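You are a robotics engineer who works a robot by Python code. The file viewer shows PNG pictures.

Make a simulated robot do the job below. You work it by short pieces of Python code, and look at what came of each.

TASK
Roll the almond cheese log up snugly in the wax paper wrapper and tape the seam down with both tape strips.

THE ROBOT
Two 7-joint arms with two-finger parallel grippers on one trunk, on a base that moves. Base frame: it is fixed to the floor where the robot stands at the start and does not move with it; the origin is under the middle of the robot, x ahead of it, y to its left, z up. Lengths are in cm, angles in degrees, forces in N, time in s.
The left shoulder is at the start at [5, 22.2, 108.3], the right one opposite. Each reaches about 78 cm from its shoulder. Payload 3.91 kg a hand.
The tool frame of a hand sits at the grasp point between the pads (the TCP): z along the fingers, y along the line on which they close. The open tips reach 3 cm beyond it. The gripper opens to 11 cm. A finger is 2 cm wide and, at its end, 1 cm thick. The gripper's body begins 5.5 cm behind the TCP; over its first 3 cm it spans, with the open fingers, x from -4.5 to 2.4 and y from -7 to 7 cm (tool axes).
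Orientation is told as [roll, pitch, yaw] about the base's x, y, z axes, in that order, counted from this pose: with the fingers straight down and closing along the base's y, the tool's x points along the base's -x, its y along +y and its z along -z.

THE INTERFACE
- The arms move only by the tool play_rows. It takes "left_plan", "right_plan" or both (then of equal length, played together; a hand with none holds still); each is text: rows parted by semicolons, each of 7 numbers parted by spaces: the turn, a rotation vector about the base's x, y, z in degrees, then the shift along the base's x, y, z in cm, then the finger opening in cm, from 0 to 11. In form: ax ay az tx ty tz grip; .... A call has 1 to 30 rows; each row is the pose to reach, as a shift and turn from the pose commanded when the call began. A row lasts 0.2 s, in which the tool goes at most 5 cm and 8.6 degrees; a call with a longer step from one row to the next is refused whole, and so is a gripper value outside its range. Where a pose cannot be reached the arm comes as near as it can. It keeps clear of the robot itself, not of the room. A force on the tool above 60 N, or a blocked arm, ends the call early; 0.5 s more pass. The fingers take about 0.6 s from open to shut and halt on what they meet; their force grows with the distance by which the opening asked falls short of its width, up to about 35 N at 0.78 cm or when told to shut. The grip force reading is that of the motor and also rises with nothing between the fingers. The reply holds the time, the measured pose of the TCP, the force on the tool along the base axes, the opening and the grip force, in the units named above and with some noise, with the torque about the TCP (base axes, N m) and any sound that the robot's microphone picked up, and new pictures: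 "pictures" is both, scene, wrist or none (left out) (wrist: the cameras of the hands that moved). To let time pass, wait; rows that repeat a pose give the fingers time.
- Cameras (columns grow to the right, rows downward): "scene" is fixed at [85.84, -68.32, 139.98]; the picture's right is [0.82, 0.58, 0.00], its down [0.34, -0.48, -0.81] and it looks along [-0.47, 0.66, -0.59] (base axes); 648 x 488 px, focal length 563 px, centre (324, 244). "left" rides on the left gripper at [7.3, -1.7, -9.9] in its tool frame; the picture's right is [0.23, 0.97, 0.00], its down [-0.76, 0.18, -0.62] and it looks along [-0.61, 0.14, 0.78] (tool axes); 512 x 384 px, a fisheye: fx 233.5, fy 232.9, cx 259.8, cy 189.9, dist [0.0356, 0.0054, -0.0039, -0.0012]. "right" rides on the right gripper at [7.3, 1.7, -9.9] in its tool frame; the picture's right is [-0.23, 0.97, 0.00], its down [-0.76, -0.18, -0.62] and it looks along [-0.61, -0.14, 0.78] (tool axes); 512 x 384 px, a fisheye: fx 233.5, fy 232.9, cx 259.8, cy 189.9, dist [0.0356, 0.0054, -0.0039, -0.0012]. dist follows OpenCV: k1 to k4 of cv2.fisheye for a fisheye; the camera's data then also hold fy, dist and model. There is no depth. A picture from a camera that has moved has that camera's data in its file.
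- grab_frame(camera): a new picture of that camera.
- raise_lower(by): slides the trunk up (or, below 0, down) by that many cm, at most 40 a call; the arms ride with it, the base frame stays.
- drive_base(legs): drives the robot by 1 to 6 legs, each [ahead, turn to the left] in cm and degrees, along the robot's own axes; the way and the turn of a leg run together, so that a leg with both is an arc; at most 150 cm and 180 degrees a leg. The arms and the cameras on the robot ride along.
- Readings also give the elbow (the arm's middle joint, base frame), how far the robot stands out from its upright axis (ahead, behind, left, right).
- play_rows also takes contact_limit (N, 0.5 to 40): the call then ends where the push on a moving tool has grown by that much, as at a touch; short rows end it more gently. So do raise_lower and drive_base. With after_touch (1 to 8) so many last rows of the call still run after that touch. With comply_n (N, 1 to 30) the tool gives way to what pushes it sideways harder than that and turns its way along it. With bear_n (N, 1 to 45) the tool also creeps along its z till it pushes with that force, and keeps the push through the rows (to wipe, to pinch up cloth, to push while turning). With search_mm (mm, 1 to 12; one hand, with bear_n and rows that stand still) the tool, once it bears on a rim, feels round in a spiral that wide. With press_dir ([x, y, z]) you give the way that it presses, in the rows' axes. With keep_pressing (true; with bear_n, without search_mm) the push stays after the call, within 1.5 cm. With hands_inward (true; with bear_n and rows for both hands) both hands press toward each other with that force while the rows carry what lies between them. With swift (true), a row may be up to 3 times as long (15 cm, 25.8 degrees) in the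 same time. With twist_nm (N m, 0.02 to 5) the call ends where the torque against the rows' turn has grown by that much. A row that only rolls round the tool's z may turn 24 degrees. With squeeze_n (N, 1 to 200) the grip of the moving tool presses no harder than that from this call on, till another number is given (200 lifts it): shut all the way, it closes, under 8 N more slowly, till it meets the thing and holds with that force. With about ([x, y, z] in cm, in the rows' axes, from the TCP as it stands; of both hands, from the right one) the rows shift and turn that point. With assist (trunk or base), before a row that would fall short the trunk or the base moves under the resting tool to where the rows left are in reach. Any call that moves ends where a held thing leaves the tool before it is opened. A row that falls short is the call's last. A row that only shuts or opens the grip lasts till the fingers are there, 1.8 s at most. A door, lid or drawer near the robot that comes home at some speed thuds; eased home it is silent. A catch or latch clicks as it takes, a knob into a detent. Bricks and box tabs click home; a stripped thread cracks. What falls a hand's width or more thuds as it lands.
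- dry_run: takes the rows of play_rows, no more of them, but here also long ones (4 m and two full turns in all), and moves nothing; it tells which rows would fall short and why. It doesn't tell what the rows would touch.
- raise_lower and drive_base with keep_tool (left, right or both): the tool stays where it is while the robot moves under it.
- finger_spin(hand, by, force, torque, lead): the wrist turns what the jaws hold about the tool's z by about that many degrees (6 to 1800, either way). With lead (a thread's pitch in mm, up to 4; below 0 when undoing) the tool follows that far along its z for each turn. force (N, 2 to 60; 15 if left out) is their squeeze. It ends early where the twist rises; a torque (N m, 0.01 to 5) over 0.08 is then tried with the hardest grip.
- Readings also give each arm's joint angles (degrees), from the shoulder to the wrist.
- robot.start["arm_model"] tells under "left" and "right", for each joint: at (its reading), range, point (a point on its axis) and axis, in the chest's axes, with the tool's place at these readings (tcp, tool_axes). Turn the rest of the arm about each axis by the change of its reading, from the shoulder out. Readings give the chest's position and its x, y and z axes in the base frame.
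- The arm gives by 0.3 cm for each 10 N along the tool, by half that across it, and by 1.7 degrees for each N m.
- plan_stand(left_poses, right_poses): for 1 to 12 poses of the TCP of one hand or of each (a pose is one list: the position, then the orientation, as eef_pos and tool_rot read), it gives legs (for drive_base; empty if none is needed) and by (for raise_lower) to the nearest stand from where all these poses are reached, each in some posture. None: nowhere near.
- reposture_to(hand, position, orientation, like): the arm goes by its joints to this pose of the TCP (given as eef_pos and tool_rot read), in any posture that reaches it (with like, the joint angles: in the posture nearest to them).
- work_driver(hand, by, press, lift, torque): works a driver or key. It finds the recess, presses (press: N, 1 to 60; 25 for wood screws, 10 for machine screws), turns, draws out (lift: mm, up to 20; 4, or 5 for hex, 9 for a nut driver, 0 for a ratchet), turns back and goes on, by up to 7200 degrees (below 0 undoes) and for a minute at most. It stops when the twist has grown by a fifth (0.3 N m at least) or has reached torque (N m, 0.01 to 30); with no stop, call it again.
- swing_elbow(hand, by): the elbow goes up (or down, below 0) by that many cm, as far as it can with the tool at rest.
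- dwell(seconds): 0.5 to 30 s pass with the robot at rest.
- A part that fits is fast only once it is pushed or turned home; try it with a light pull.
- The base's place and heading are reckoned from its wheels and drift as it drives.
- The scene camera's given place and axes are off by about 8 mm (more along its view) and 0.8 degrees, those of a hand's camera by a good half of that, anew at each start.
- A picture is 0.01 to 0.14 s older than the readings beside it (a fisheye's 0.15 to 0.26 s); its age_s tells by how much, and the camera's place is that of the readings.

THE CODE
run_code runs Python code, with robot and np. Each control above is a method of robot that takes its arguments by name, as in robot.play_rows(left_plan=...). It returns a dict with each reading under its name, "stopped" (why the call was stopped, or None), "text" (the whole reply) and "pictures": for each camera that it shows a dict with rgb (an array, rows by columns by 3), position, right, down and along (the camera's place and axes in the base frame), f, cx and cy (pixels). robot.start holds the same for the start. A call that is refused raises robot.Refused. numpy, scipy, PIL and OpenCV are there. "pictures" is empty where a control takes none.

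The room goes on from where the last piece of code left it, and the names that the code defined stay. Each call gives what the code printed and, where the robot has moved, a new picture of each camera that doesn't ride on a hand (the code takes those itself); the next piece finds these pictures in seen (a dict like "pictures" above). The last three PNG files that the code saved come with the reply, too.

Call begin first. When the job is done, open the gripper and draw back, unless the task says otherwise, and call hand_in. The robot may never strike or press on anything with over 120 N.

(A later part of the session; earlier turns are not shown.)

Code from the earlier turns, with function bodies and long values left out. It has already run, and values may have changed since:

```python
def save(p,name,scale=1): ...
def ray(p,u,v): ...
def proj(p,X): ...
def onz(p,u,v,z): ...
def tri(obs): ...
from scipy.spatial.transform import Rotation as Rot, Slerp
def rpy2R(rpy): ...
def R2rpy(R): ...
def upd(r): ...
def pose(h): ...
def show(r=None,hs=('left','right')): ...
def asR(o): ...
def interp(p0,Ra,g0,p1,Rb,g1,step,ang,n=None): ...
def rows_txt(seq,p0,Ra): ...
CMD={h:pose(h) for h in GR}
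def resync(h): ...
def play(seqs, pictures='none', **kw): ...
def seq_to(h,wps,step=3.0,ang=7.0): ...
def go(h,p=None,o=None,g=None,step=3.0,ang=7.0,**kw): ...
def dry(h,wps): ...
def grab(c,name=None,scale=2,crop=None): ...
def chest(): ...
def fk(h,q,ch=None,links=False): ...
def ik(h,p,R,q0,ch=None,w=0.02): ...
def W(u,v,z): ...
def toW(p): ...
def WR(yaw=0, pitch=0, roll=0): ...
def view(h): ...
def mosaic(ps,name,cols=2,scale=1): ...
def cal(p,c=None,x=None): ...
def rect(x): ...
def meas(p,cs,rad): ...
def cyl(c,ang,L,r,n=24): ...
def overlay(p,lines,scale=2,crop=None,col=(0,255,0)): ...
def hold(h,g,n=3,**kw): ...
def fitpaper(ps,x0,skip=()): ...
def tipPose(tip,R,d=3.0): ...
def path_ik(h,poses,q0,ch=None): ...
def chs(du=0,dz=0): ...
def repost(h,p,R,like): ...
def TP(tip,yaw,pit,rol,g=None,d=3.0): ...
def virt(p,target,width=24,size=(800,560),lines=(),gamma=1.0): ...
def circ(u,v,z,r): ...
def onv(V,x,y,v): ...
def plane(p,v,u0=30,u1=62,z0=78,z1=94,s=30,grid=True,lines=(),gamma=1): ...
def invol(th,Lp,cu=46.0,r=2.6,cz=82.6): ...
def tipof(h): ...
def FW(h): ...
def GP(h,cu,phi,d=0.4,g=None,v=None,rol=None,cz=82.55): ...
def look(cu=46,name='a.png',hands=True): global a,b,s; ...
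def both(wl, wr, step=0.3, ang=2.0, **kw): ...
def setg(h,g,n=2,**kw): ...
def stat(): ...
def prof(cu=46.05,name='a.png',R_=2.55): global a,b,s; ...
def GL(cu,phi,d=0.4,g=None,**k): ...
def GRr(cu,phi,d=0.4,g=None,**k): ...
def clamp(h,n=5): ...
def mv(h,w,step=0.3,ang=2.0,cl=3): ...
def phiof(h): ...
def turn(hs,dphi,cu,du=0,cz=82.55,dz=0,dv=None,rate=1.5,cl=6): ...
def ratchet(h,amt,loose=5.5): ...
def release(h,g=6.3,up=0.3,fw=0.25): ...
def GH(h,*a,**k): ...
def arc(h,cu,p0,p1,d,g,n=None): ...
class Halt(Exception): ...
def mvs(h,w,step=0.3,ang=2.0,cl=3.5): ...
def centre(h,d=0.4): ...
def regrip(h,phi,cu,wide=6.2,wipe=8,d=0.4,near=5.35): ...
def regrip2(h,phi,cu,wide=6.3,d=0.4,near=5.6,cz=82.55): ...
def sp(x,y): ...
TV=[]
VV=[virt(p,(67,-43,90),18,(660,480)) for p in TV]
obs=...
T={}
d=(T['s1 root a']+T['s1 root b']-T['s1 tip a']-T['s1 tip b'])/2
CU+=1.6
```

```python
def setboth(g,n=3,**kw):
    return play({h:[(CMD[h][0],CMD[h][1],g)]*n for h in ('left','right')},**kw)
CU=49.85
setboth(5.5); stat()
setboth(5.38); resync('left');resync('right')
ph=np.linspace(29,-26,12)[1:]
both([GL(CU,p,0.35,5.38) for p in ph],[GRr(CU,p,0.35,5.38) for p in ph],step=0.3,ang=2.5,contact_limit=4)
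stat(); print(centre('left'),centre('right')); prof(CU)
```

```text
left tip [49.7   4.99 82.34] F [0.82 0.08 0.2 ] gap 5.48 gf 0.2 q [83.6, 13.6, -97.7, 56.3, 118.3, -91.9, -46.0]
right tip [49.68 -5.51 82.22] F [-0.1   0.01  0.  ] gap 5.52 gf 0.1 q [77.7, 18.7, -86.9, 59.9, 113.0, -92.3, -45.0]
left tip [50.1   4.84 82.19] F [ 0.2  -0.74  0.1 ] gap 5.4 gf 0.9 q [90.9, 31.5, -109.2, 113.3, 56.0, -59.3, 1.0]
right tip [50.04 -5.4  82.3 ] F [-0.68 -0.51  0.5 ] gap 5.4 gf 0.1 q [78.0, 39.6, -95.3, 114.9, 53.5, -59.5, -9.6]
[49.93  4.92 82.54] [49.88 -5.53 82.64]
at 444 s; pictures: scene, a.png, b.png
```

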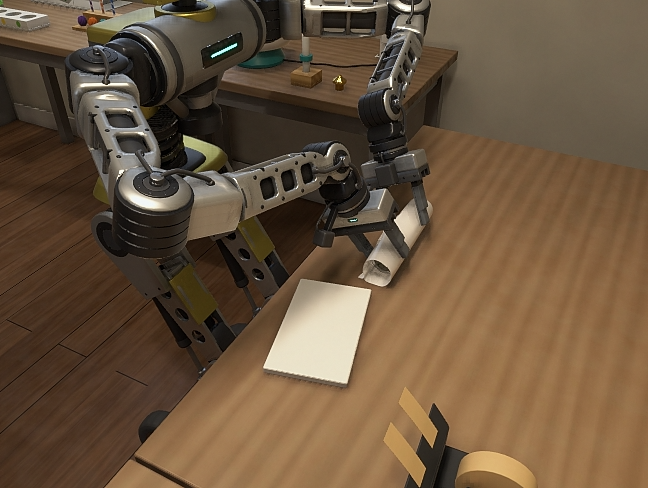

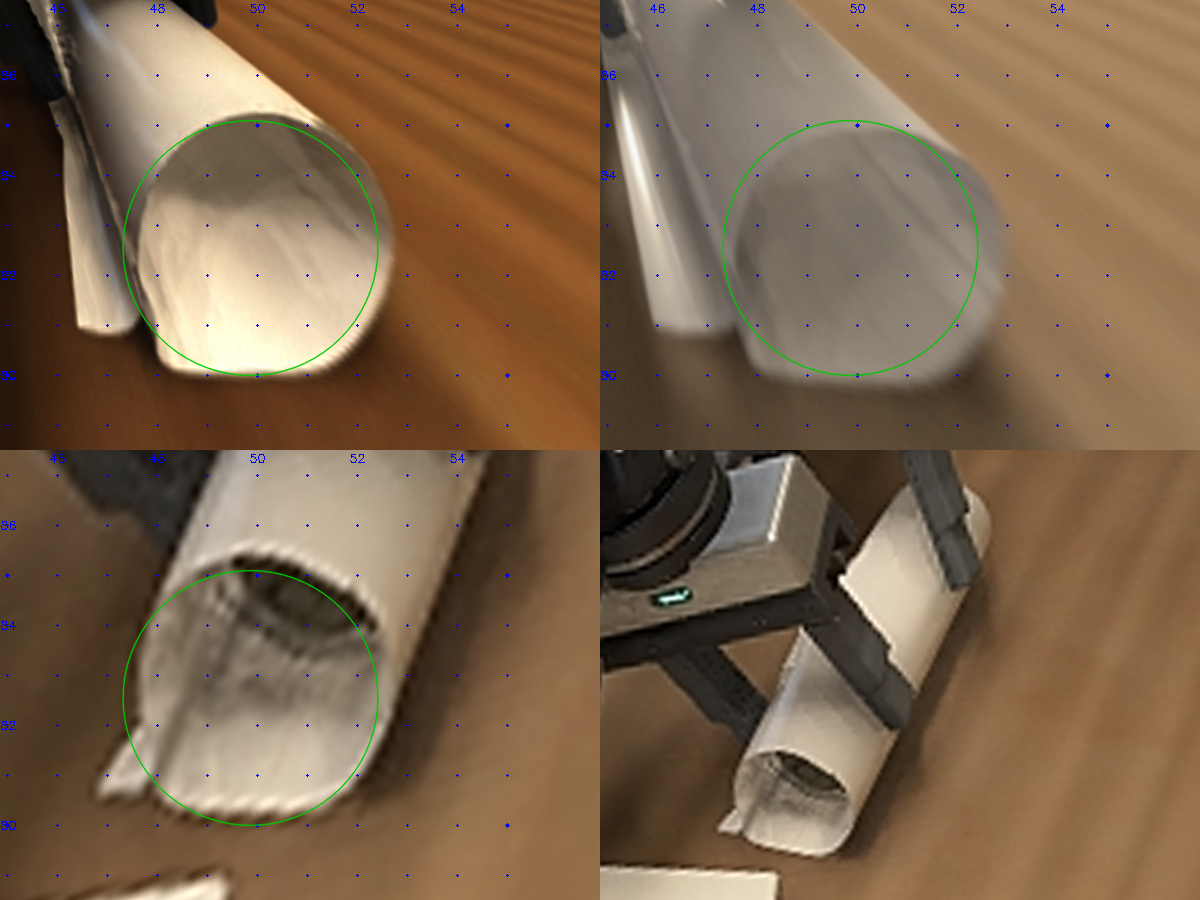

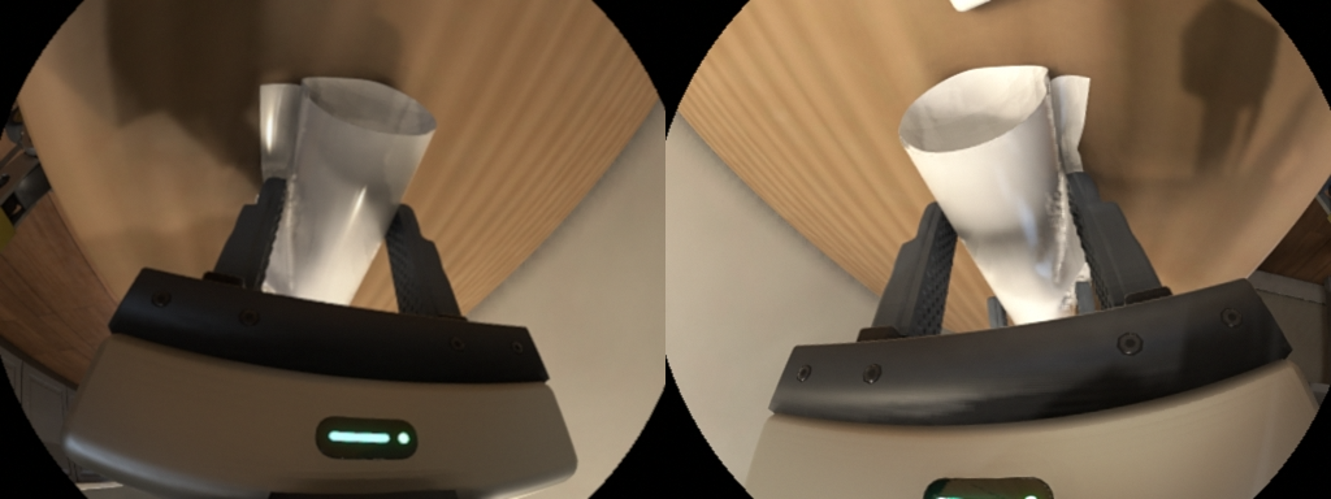

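```python
setboth(0,4,squeeze_n=5)
r=turn(['left','right'],55,49.9,rate=2)
stat(); print(centre('left'),centre('right')); prof(CU)
```

```text
left tip [49.67  4.78 82.32] F [ 1.09 -0.87  0.6 ] gap 5.14 gf 5.2 q [83.9, 12.9, -99.4, 55.4, 119.5, -91.4, -47.0]
right tip [49.79 -5.56 82.38] F [0.   1.41 2.9 ] gap 5.1 gf 4.3 q [78.2, 18.3, -88.5, 59.3, 114.0, -91.8, -45.6]
[49.86  4.86 82.66] [49.98 -5.69 82.71]
at 453 s; pictures: scene, a.png, b.png
```

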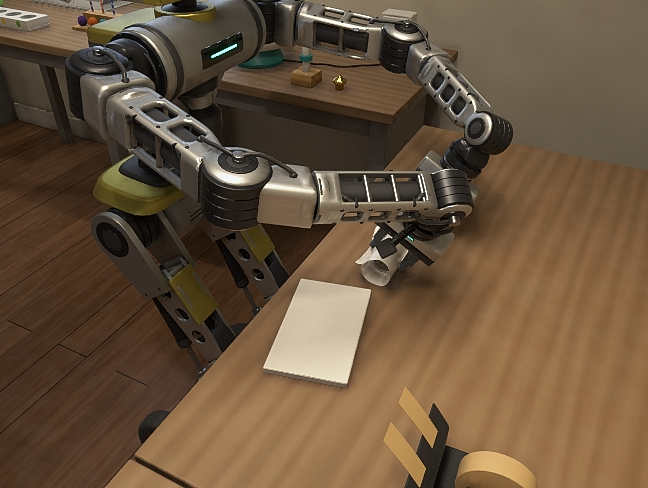

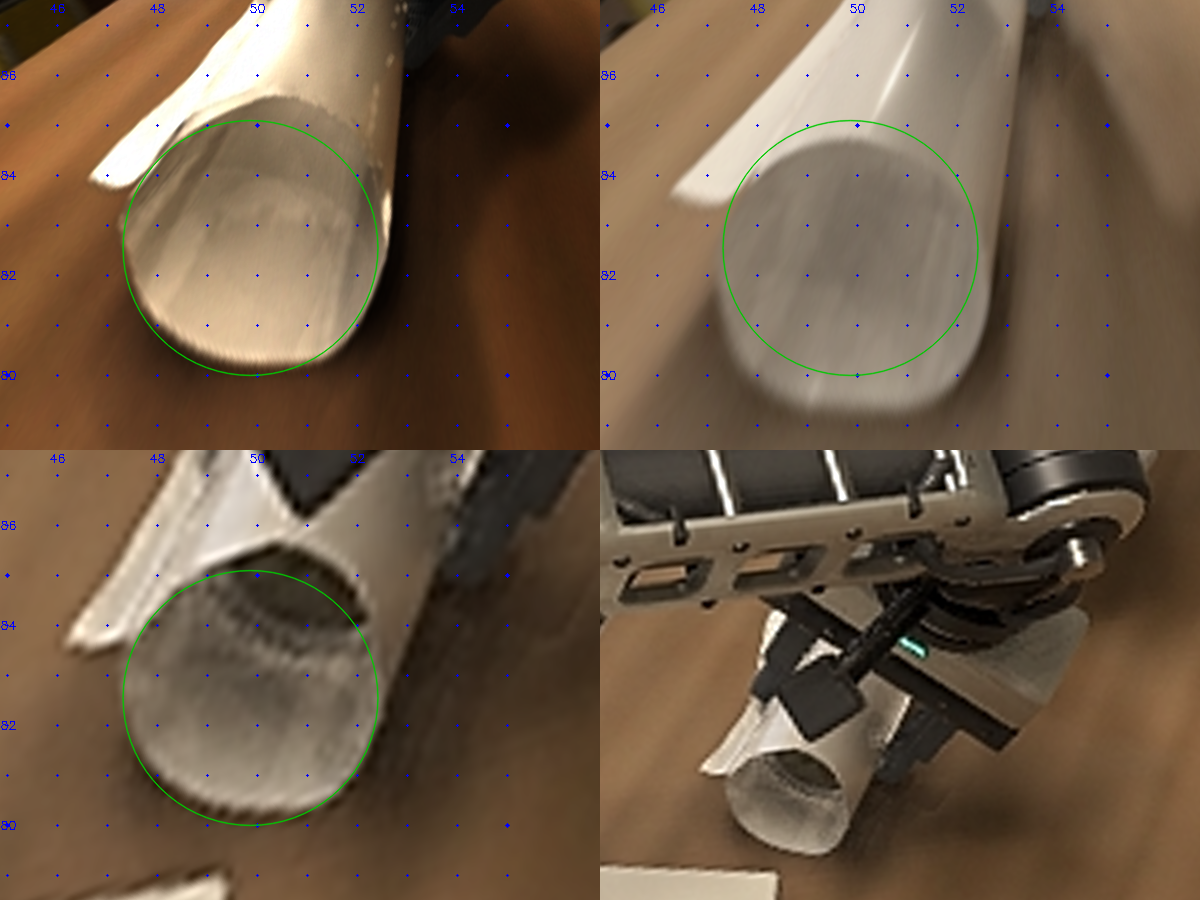

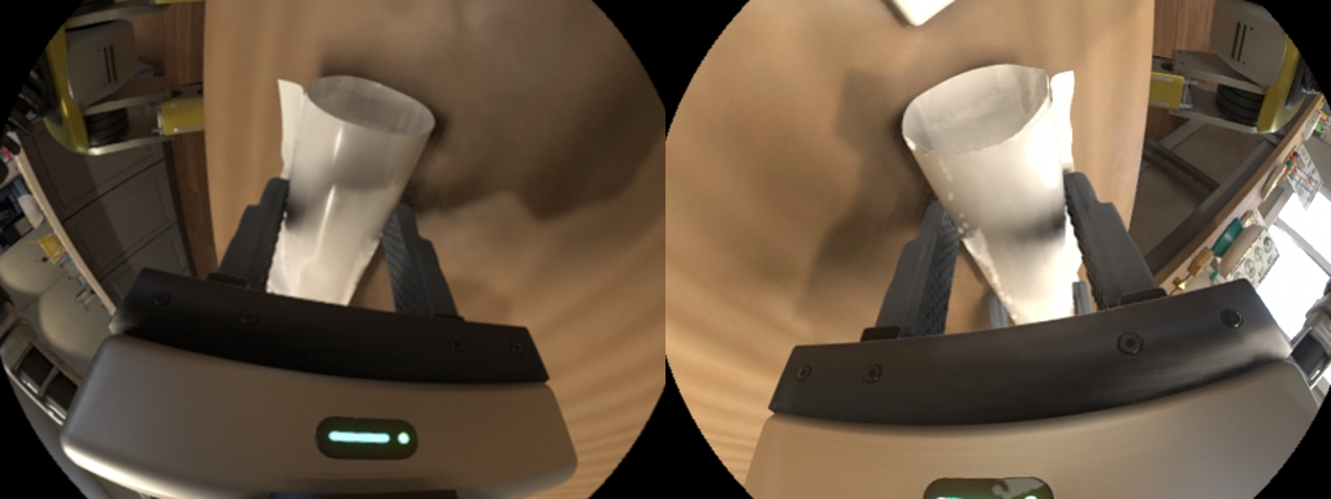

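```python
CU=49.9
release('right',7.0,0.6,0.0); resync('right')
mvs('right',[GRr(CU-.5,20,-1.0,8.5,cz=83.3),GRr(CU-1,5,-5.5,9,cz=83)],0.6,3)
go('right',W(CU-3,-13,92),WR(90,-10,35),11.0,step=2,ang=4)
b=view('right'); a=view('left'); s=grab('scene')
k=dict(u0=CU-6,u1=CU+6,z0=78.5,z1=87.5,s=50,lines=[(CU,82.55,2.55)])
mosaic([plane(b,-11.4,gamma=2,**k),plane(a,10.9,gamma=.8,**k),plane(s,-11.4,**k),virt(s,(CU,-2,83),22,(600,450))],'a.png',2)
mosaic([virt(b,(CU-1,-4,83),18,gamma=2)],'b.png',1,1.3)
```

```text
at 460 s; pictures: scene, a.png, b.png
```

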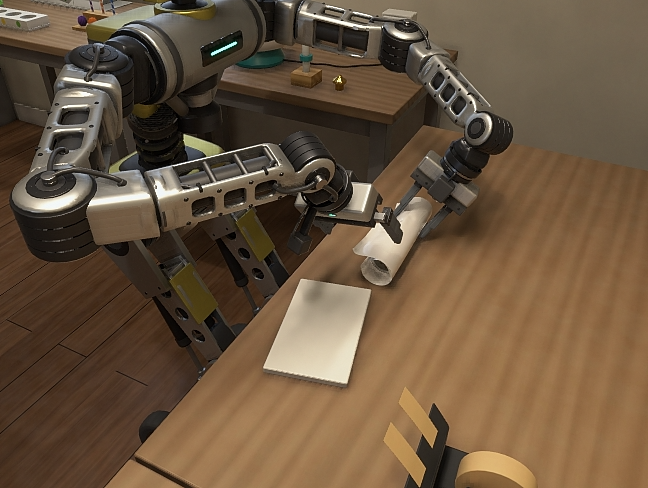

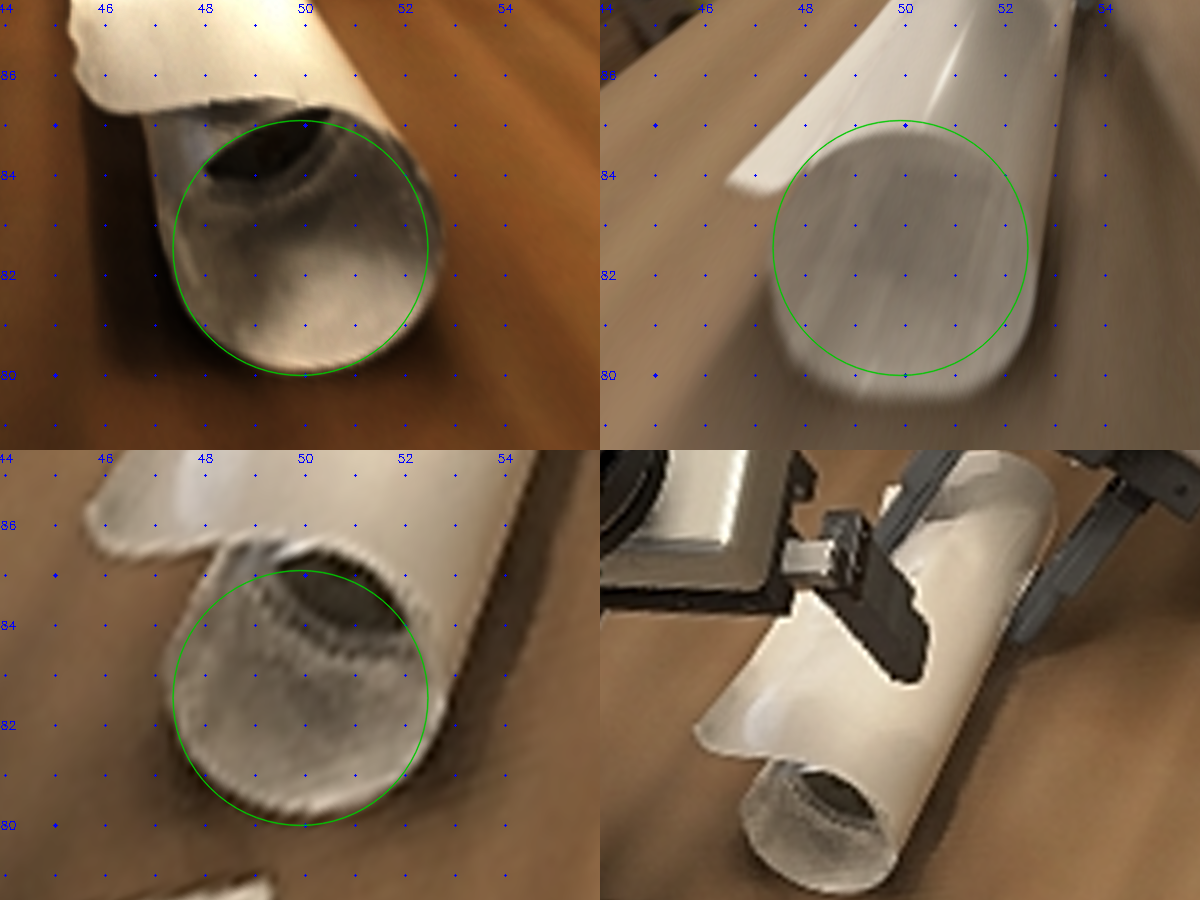

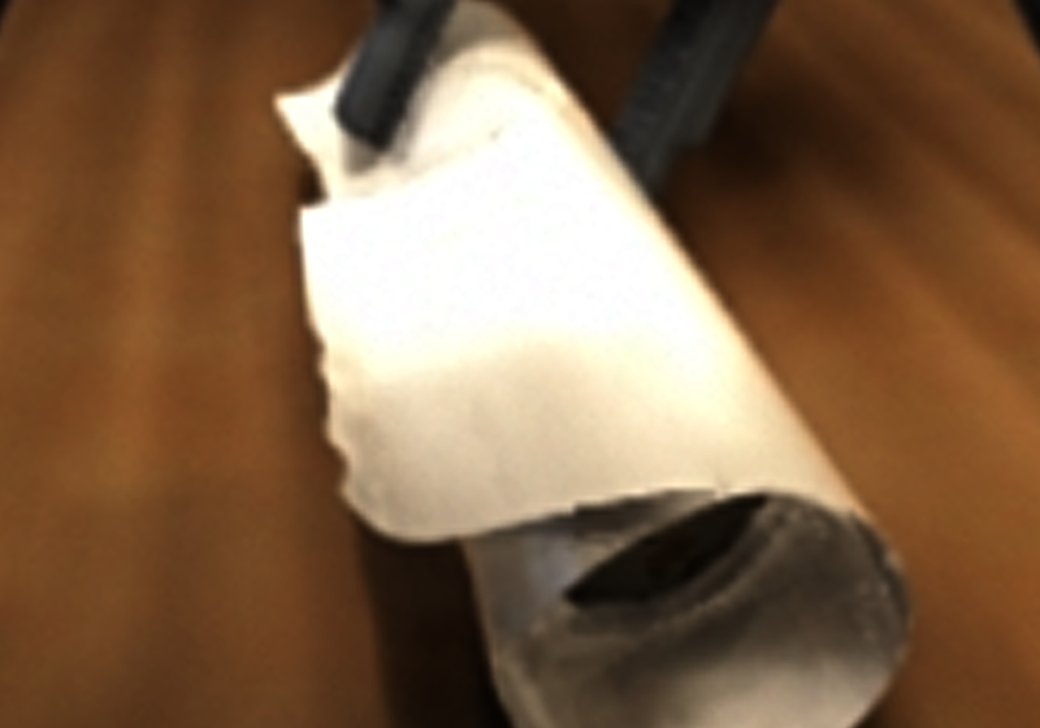

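```python
play({'right':seq_to('right',[GRr(CU,20,-6.5,6.4),GRr(CU,29,-4.5,6.0,cz=82.7)],1.5,4)}); resync('right')
mvs('right',[GRr(CU,29,0.35,5.7,cz=82.65)],0.25)
setg('right',5.3); resync('right')
mvs('right',arc('right',CU,29,-20,0.5,5.3),0.3,2.5,cl=4)
clamp('right',8)
stat(); prof(CU)
```

```text
left tip [49.67  4.8  82.31] F [ 1.   -0.05  0.  ] gap 5.09 gf 3.7 q [83.8, 12.8, -99.5, 55.3, 119.5, -91.4, -47.1]
right tip [50.07 -5.46 82.  ] F [0.33 0.15 0.3 ] gap 5.1 gf 10.1 q [79.6, 38.4, -95.3, 111.0, 62.7, -59.7, -14.2]
at 478 s; pictures: scene, a.png, b.png
```

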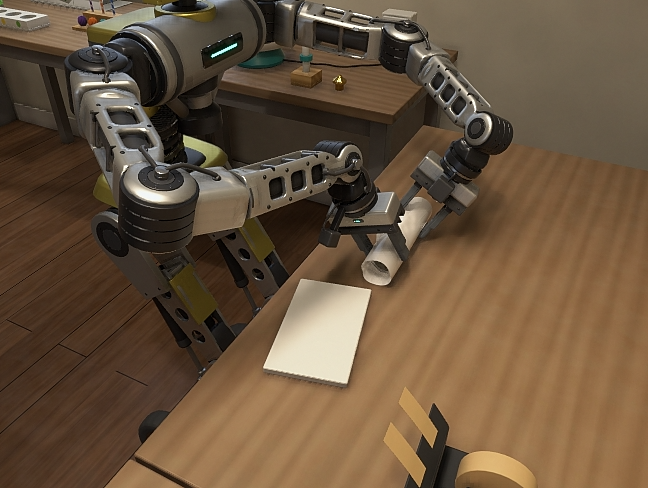

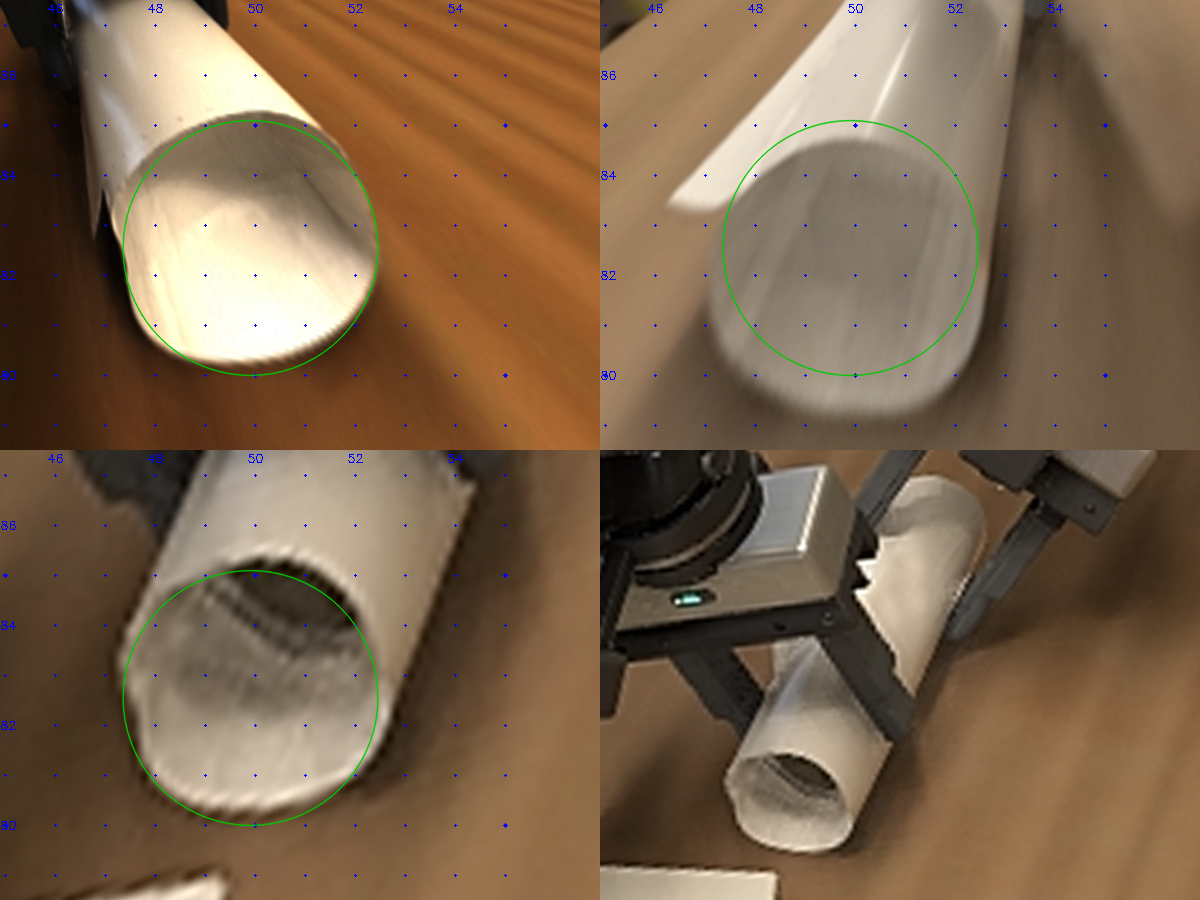

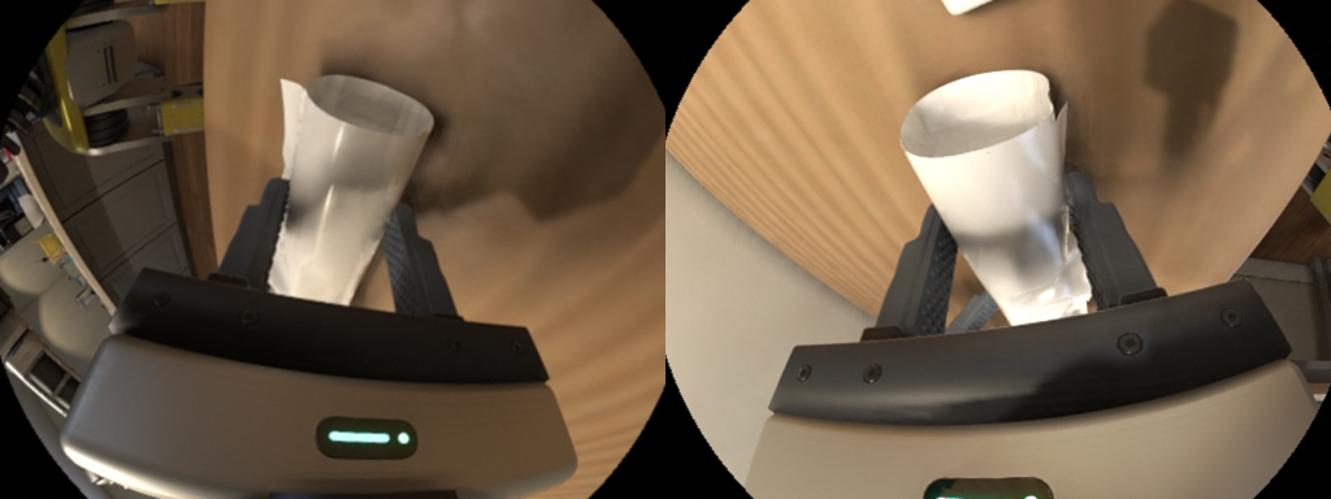

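```python
setg('left',5.45); setg('left',5.3); resync('left')
mvs('left',arc('left',CU,29,-20,0.5,5.3),0.3,2.5,cl=4)
clamp('left',8)
stat(); print(centre('left'),centre('right')); prof(CU)
```

```text
left tip [50.03  4.99 82.11] F [-0.19 -0.58 -0.4 ] gap 5.11 gf 6.2 q [91.6, 31.1, -109.0, 109.5, 64.9, -57.7, -4.8]
right tip [50.07 -5.46 82.01] F [0.28 0.56 0.2 ] gap 5.1 gf 9.8 q [79.2, 38.3, -95.4, 110.8, 62.3, -59.4, -14.1]
[49.89  5.07 82.47] [49.94 -5.58 82.36]
at 488 s; pictures: scene, a.png, b.png
```

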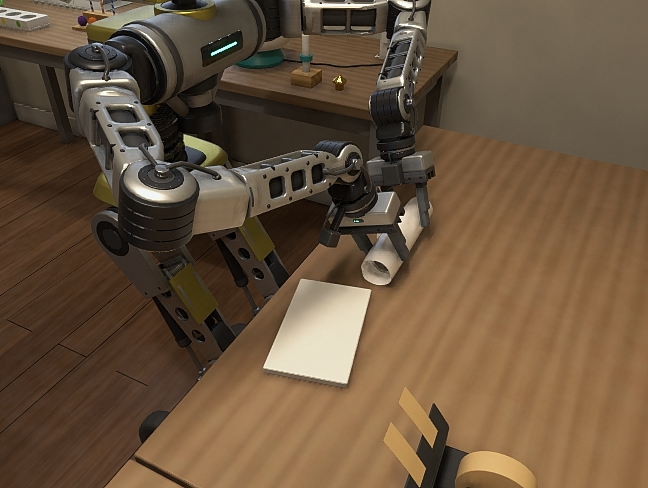

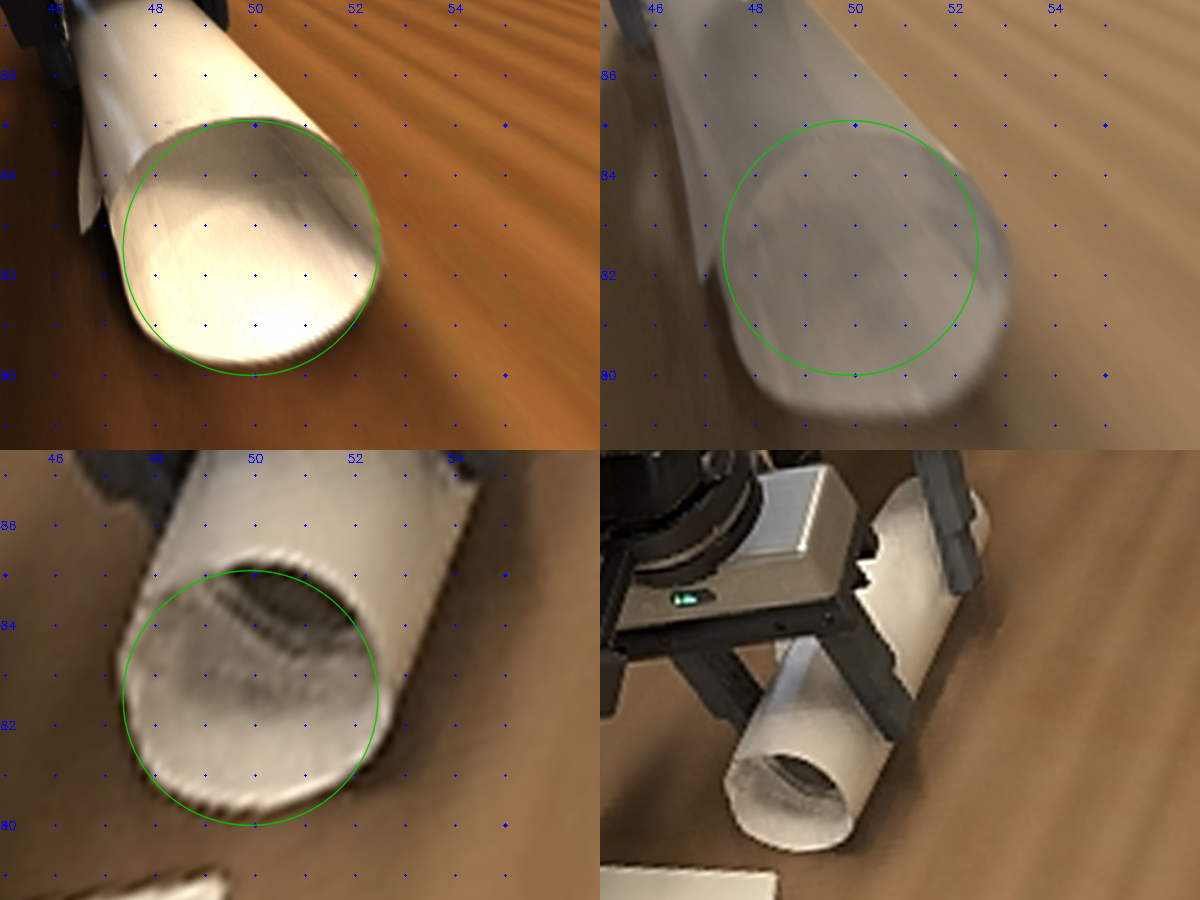

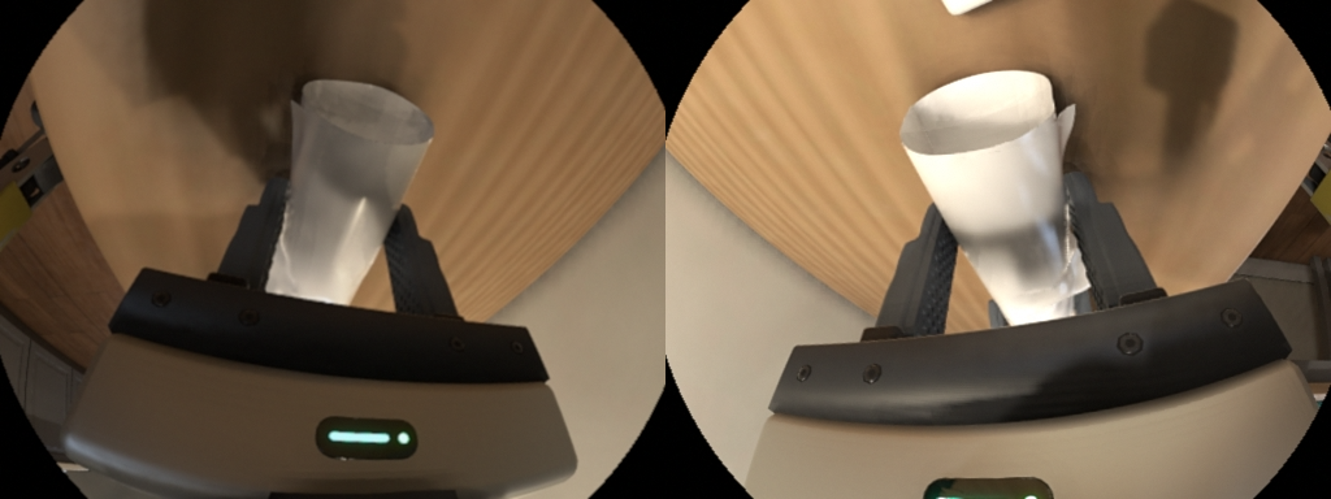

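```python
def GC(cu,phi,d=0.35,g=None,cz=82.55,v=0.2): return GP('left',cu,phi,d,g,v=v,rol=-20,cz=cz)
release('left',6.3,0.4,-0.2); resync('left')
mvs('left',[GL(CU-.1,-8,0.0,7.0,cz=82.9),GL(CU,10,-1.5,7.0,cz=82.9),GL(CU,22,-4.5,6.6,cz=82.9),GC(CU,25,-4.5,6.2,cz=82.8)],0.6,3)
resync('left')
mvs('left',[GC(CU,25,0.3,5.7,cz=82.65)],0.25)
stat()
a=view('left'); b=view('right'); mosaic([a,b],'b.png',2,1.3)
```

```text
left tip [49.85  0.22 82.46] F [-0.08  0.11  0.1 ] gap 5.93 gf 0.2 q [81.6, 12.8, -96.4, 59.4, 118.9, -81.8, -43.9]
right tip [50.06 -5.46 82.01] F [ 0.28 -0.14  0.  ] gap 5.1 gf 10.0 q [78.7, 38.2, -95.7, 110.5, 61.7, -58.9, -14.1]
at 502 s; pictures: scene, b.png
```

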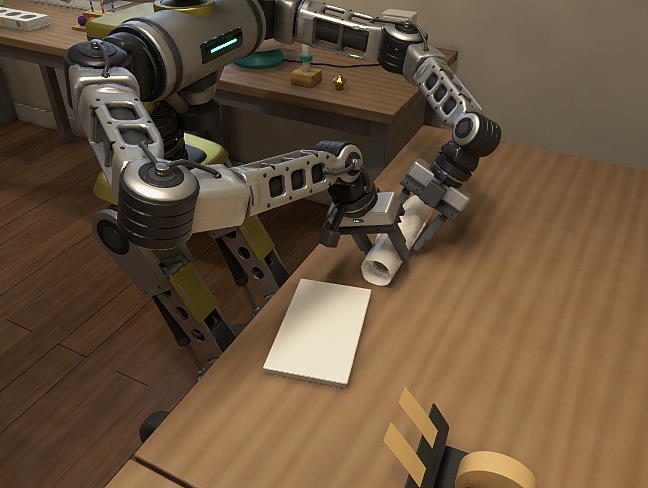

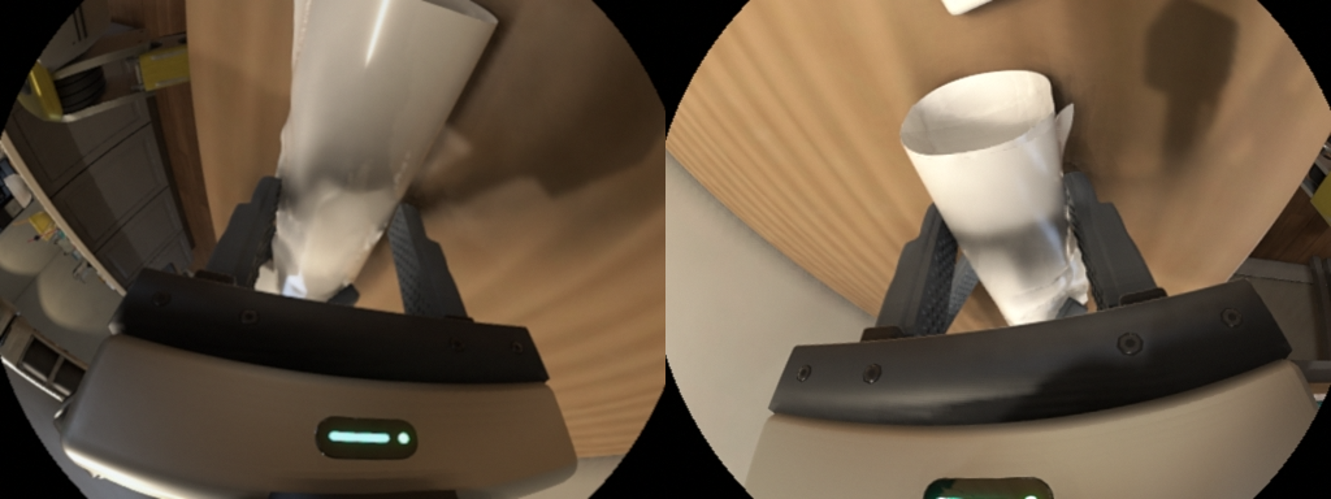

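```python
setg('left',5.3); resync('left')
mvs('left',[GC(CU,p,0.45,5.3) for p in np.linspace(25,-14,9)[1:]],0.3,2.5,cl=4)
clamp('left',8); robot.dwell(seconds=1)
setg('left',5.45)
mvs('left',[GC(CU,-5,0.35,5.45)],0.3,2.5,cl=4)
clamp('left',6)
hold('right',0,2,squeeze_n=5)
r=turn(['left','right'],35,CU,rate=2)
stat(); print(centre('left'),centre('right'),phiof('left'),phiof('right')); prof(CU)
```

```text
left tip [49.8  -0.05 82.32] F [ 0.59 -0.09  0.  ] gap 5.13 gf 5.1 q [79.1, 9.5, -95.1, 51.6, 120.6, -86.2, -46.5]
right tip [49.7  -5.47 82.05] F [-0.01  0.61 -0.1 ] gap 5.19 gf 5.9 q [77.0, 26.0, -88.7, 76.9, 102.8, -78.8, -40.2]
[49.99  0.09 82.64] [49.8  -5.59 82.41] 29.763223904096595 15.270181285603112
at 519 s; pictures: scene, a.png, b.png
```

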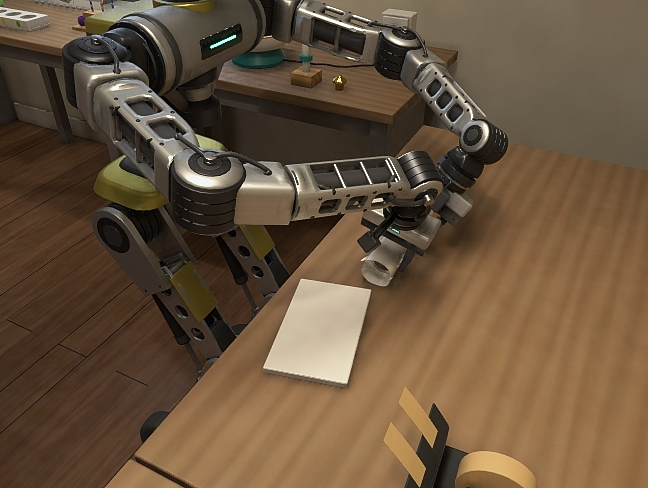

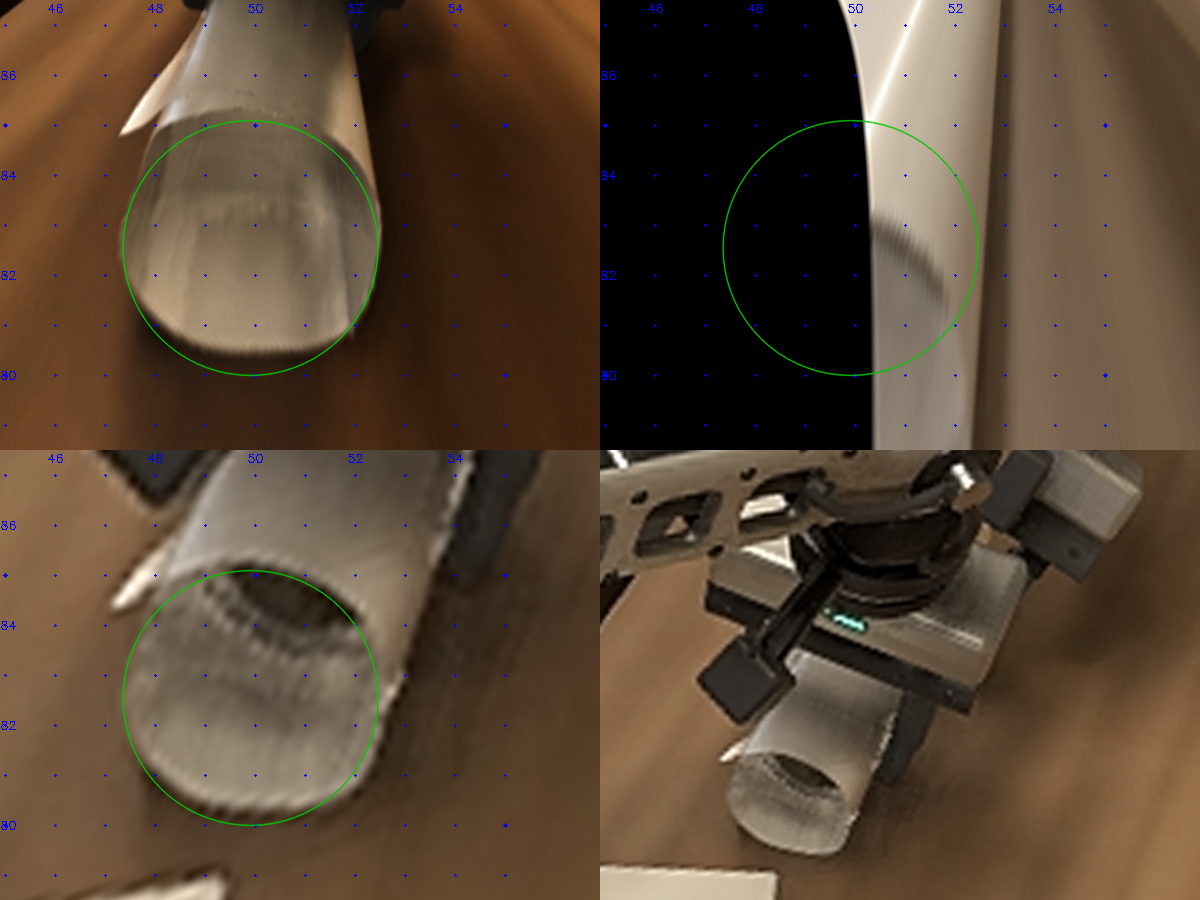

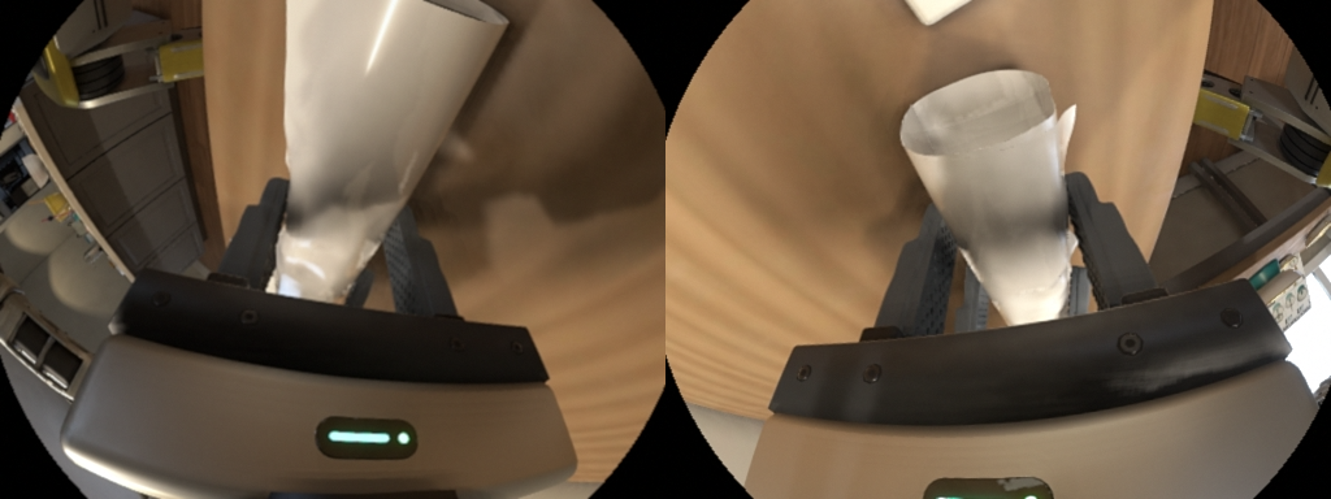

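```python
release('right',7.0,0.5,0.0); resync('right')
mvs('right',[GRr(CU-.3,10,-1.5,8,cz=83.1),GRr(CU-1,0,-6,8.5,cz=83)],0.6,3)
go('right',W(CU-4,-12,92),WR(90,-10,35),11.0,step=2,ang=4)
b=view('right'); s=grab('scene')
play({'right':seq_to('right',[TP((45,-2,90),90,-55,10,8)],1.5,4)},contact_limit=4); show()
b2=view('right')
k=dict(u0=CU-6,u1=CU+6,z0=78.5,z1=87.5,s=50,lines=[(CU,82.55,2.55)])
mosaic([plane(b,-11.2,gamma=2,**k),virt(s,(CU,-2,83),22,(600,450))],'a.png',2)
mosaic([virt(b,(CU-1,-4,83),18,gamma=2),virt(b2,(CU-1,-1,83),22,gamma=2)],'b.png',1,1.2)
```

```text
left pos [50.53, 8.39, 84.78] rot [-31.4, -17.4, -71.2] F [0.8, 0.1, 0.4] T [0.01, -0.02, 0.05] gap 5.09 gf 4.4 q [79.1, 9.5, -95.1, 51.5, 120.6, -86.2, -46.5]
right pos [42.45, 3.63, 91.84] rot [-55.3, -5.5, 106.5] F [0.5, 0.3, 0.5] T [0.02, -0.01, 0.03] gap 7.93 gf 0.0 q [72.3, 26.1, -98.8, 134.5, 11.9, -96.1, 11.6]
at 530 s; pictures: scene, a.png, b.png
```

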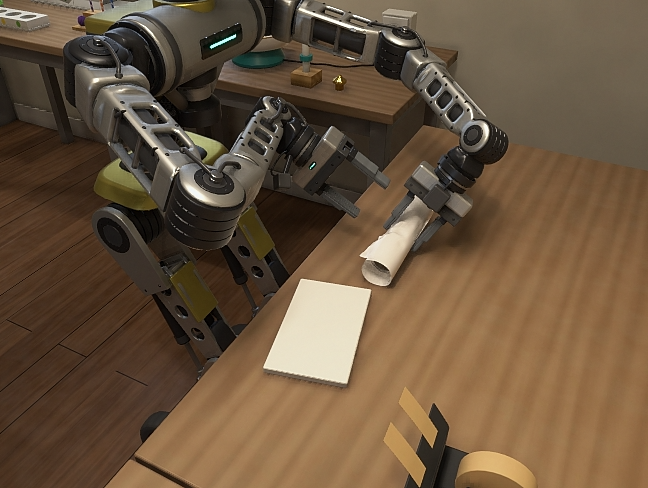

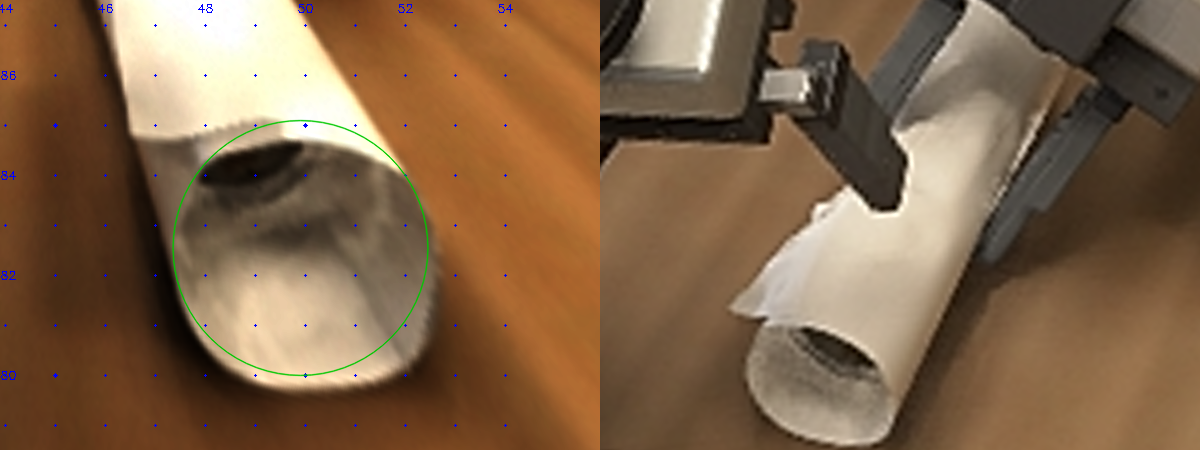

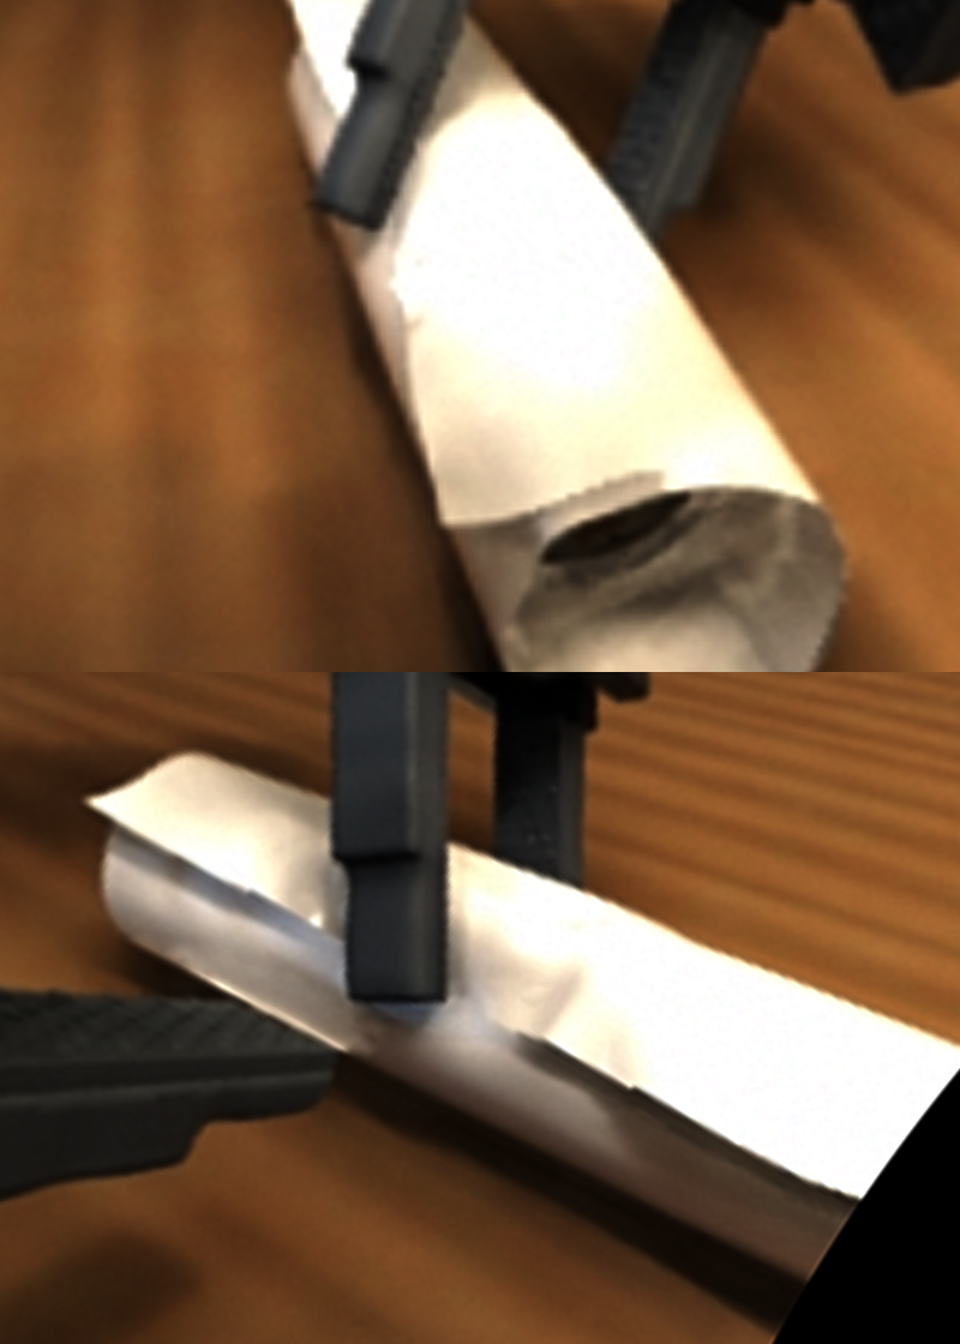

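```python
RZ=lambda a:Rot.from_euler('z',a,degrees=True).as_matrix()
def SP(tip,pit,g,yaw=3.3,rol=0):
    R=RZ(yaw)@WR(90,pit,rol); return (W(*tip)-3*R[:,2],R,g)
dS=toW(SP((0,0,0),-37.3,0)[1][:,2]); print(dS)
t1=np.array([64.7,-40.8,92.4]); t2=np.array([65.0,-45.75,92.4])
ws=[TP((44,-12,95),90,-35,10,6),TP((54,-32,100),90,-35,5,4),SP(t1-4*dS,-37.3,2.4),SP(t1-1.0*dS,-37.3,2.4)]
dry('right',ws)
play({'right':seq_to('right',ws[:3],2.5,5)}); resync('right')
mvs('right',ws[3:],0.5)
stat()
b=view('right'); s=grab('scene')
mosaic([virt(b,t1,10,(660,480)),virt(s,t1,14,(660,480))],'a.png',2)
```

```text
[ 0.6   0.03 -0.8 ]
every row is in reach
left tip [49.8  -0.04 82.32] F [-0.28 -0.56  0.  ] gap 5.08 gf 4.0 q [79.2, 9.6, -95.0, 51.7, 120.7, -86.3, -46.4]
right tip [ 64.24 -40.78  93.13] F [-0.14 -0.28 -0.2 ] gap 2.35 gf 0.1 q [79.8, 65.8, -78.6, 84.2, 74.7, -55.5, -71.9]
at 539 s; pictures: scene, a.png
```

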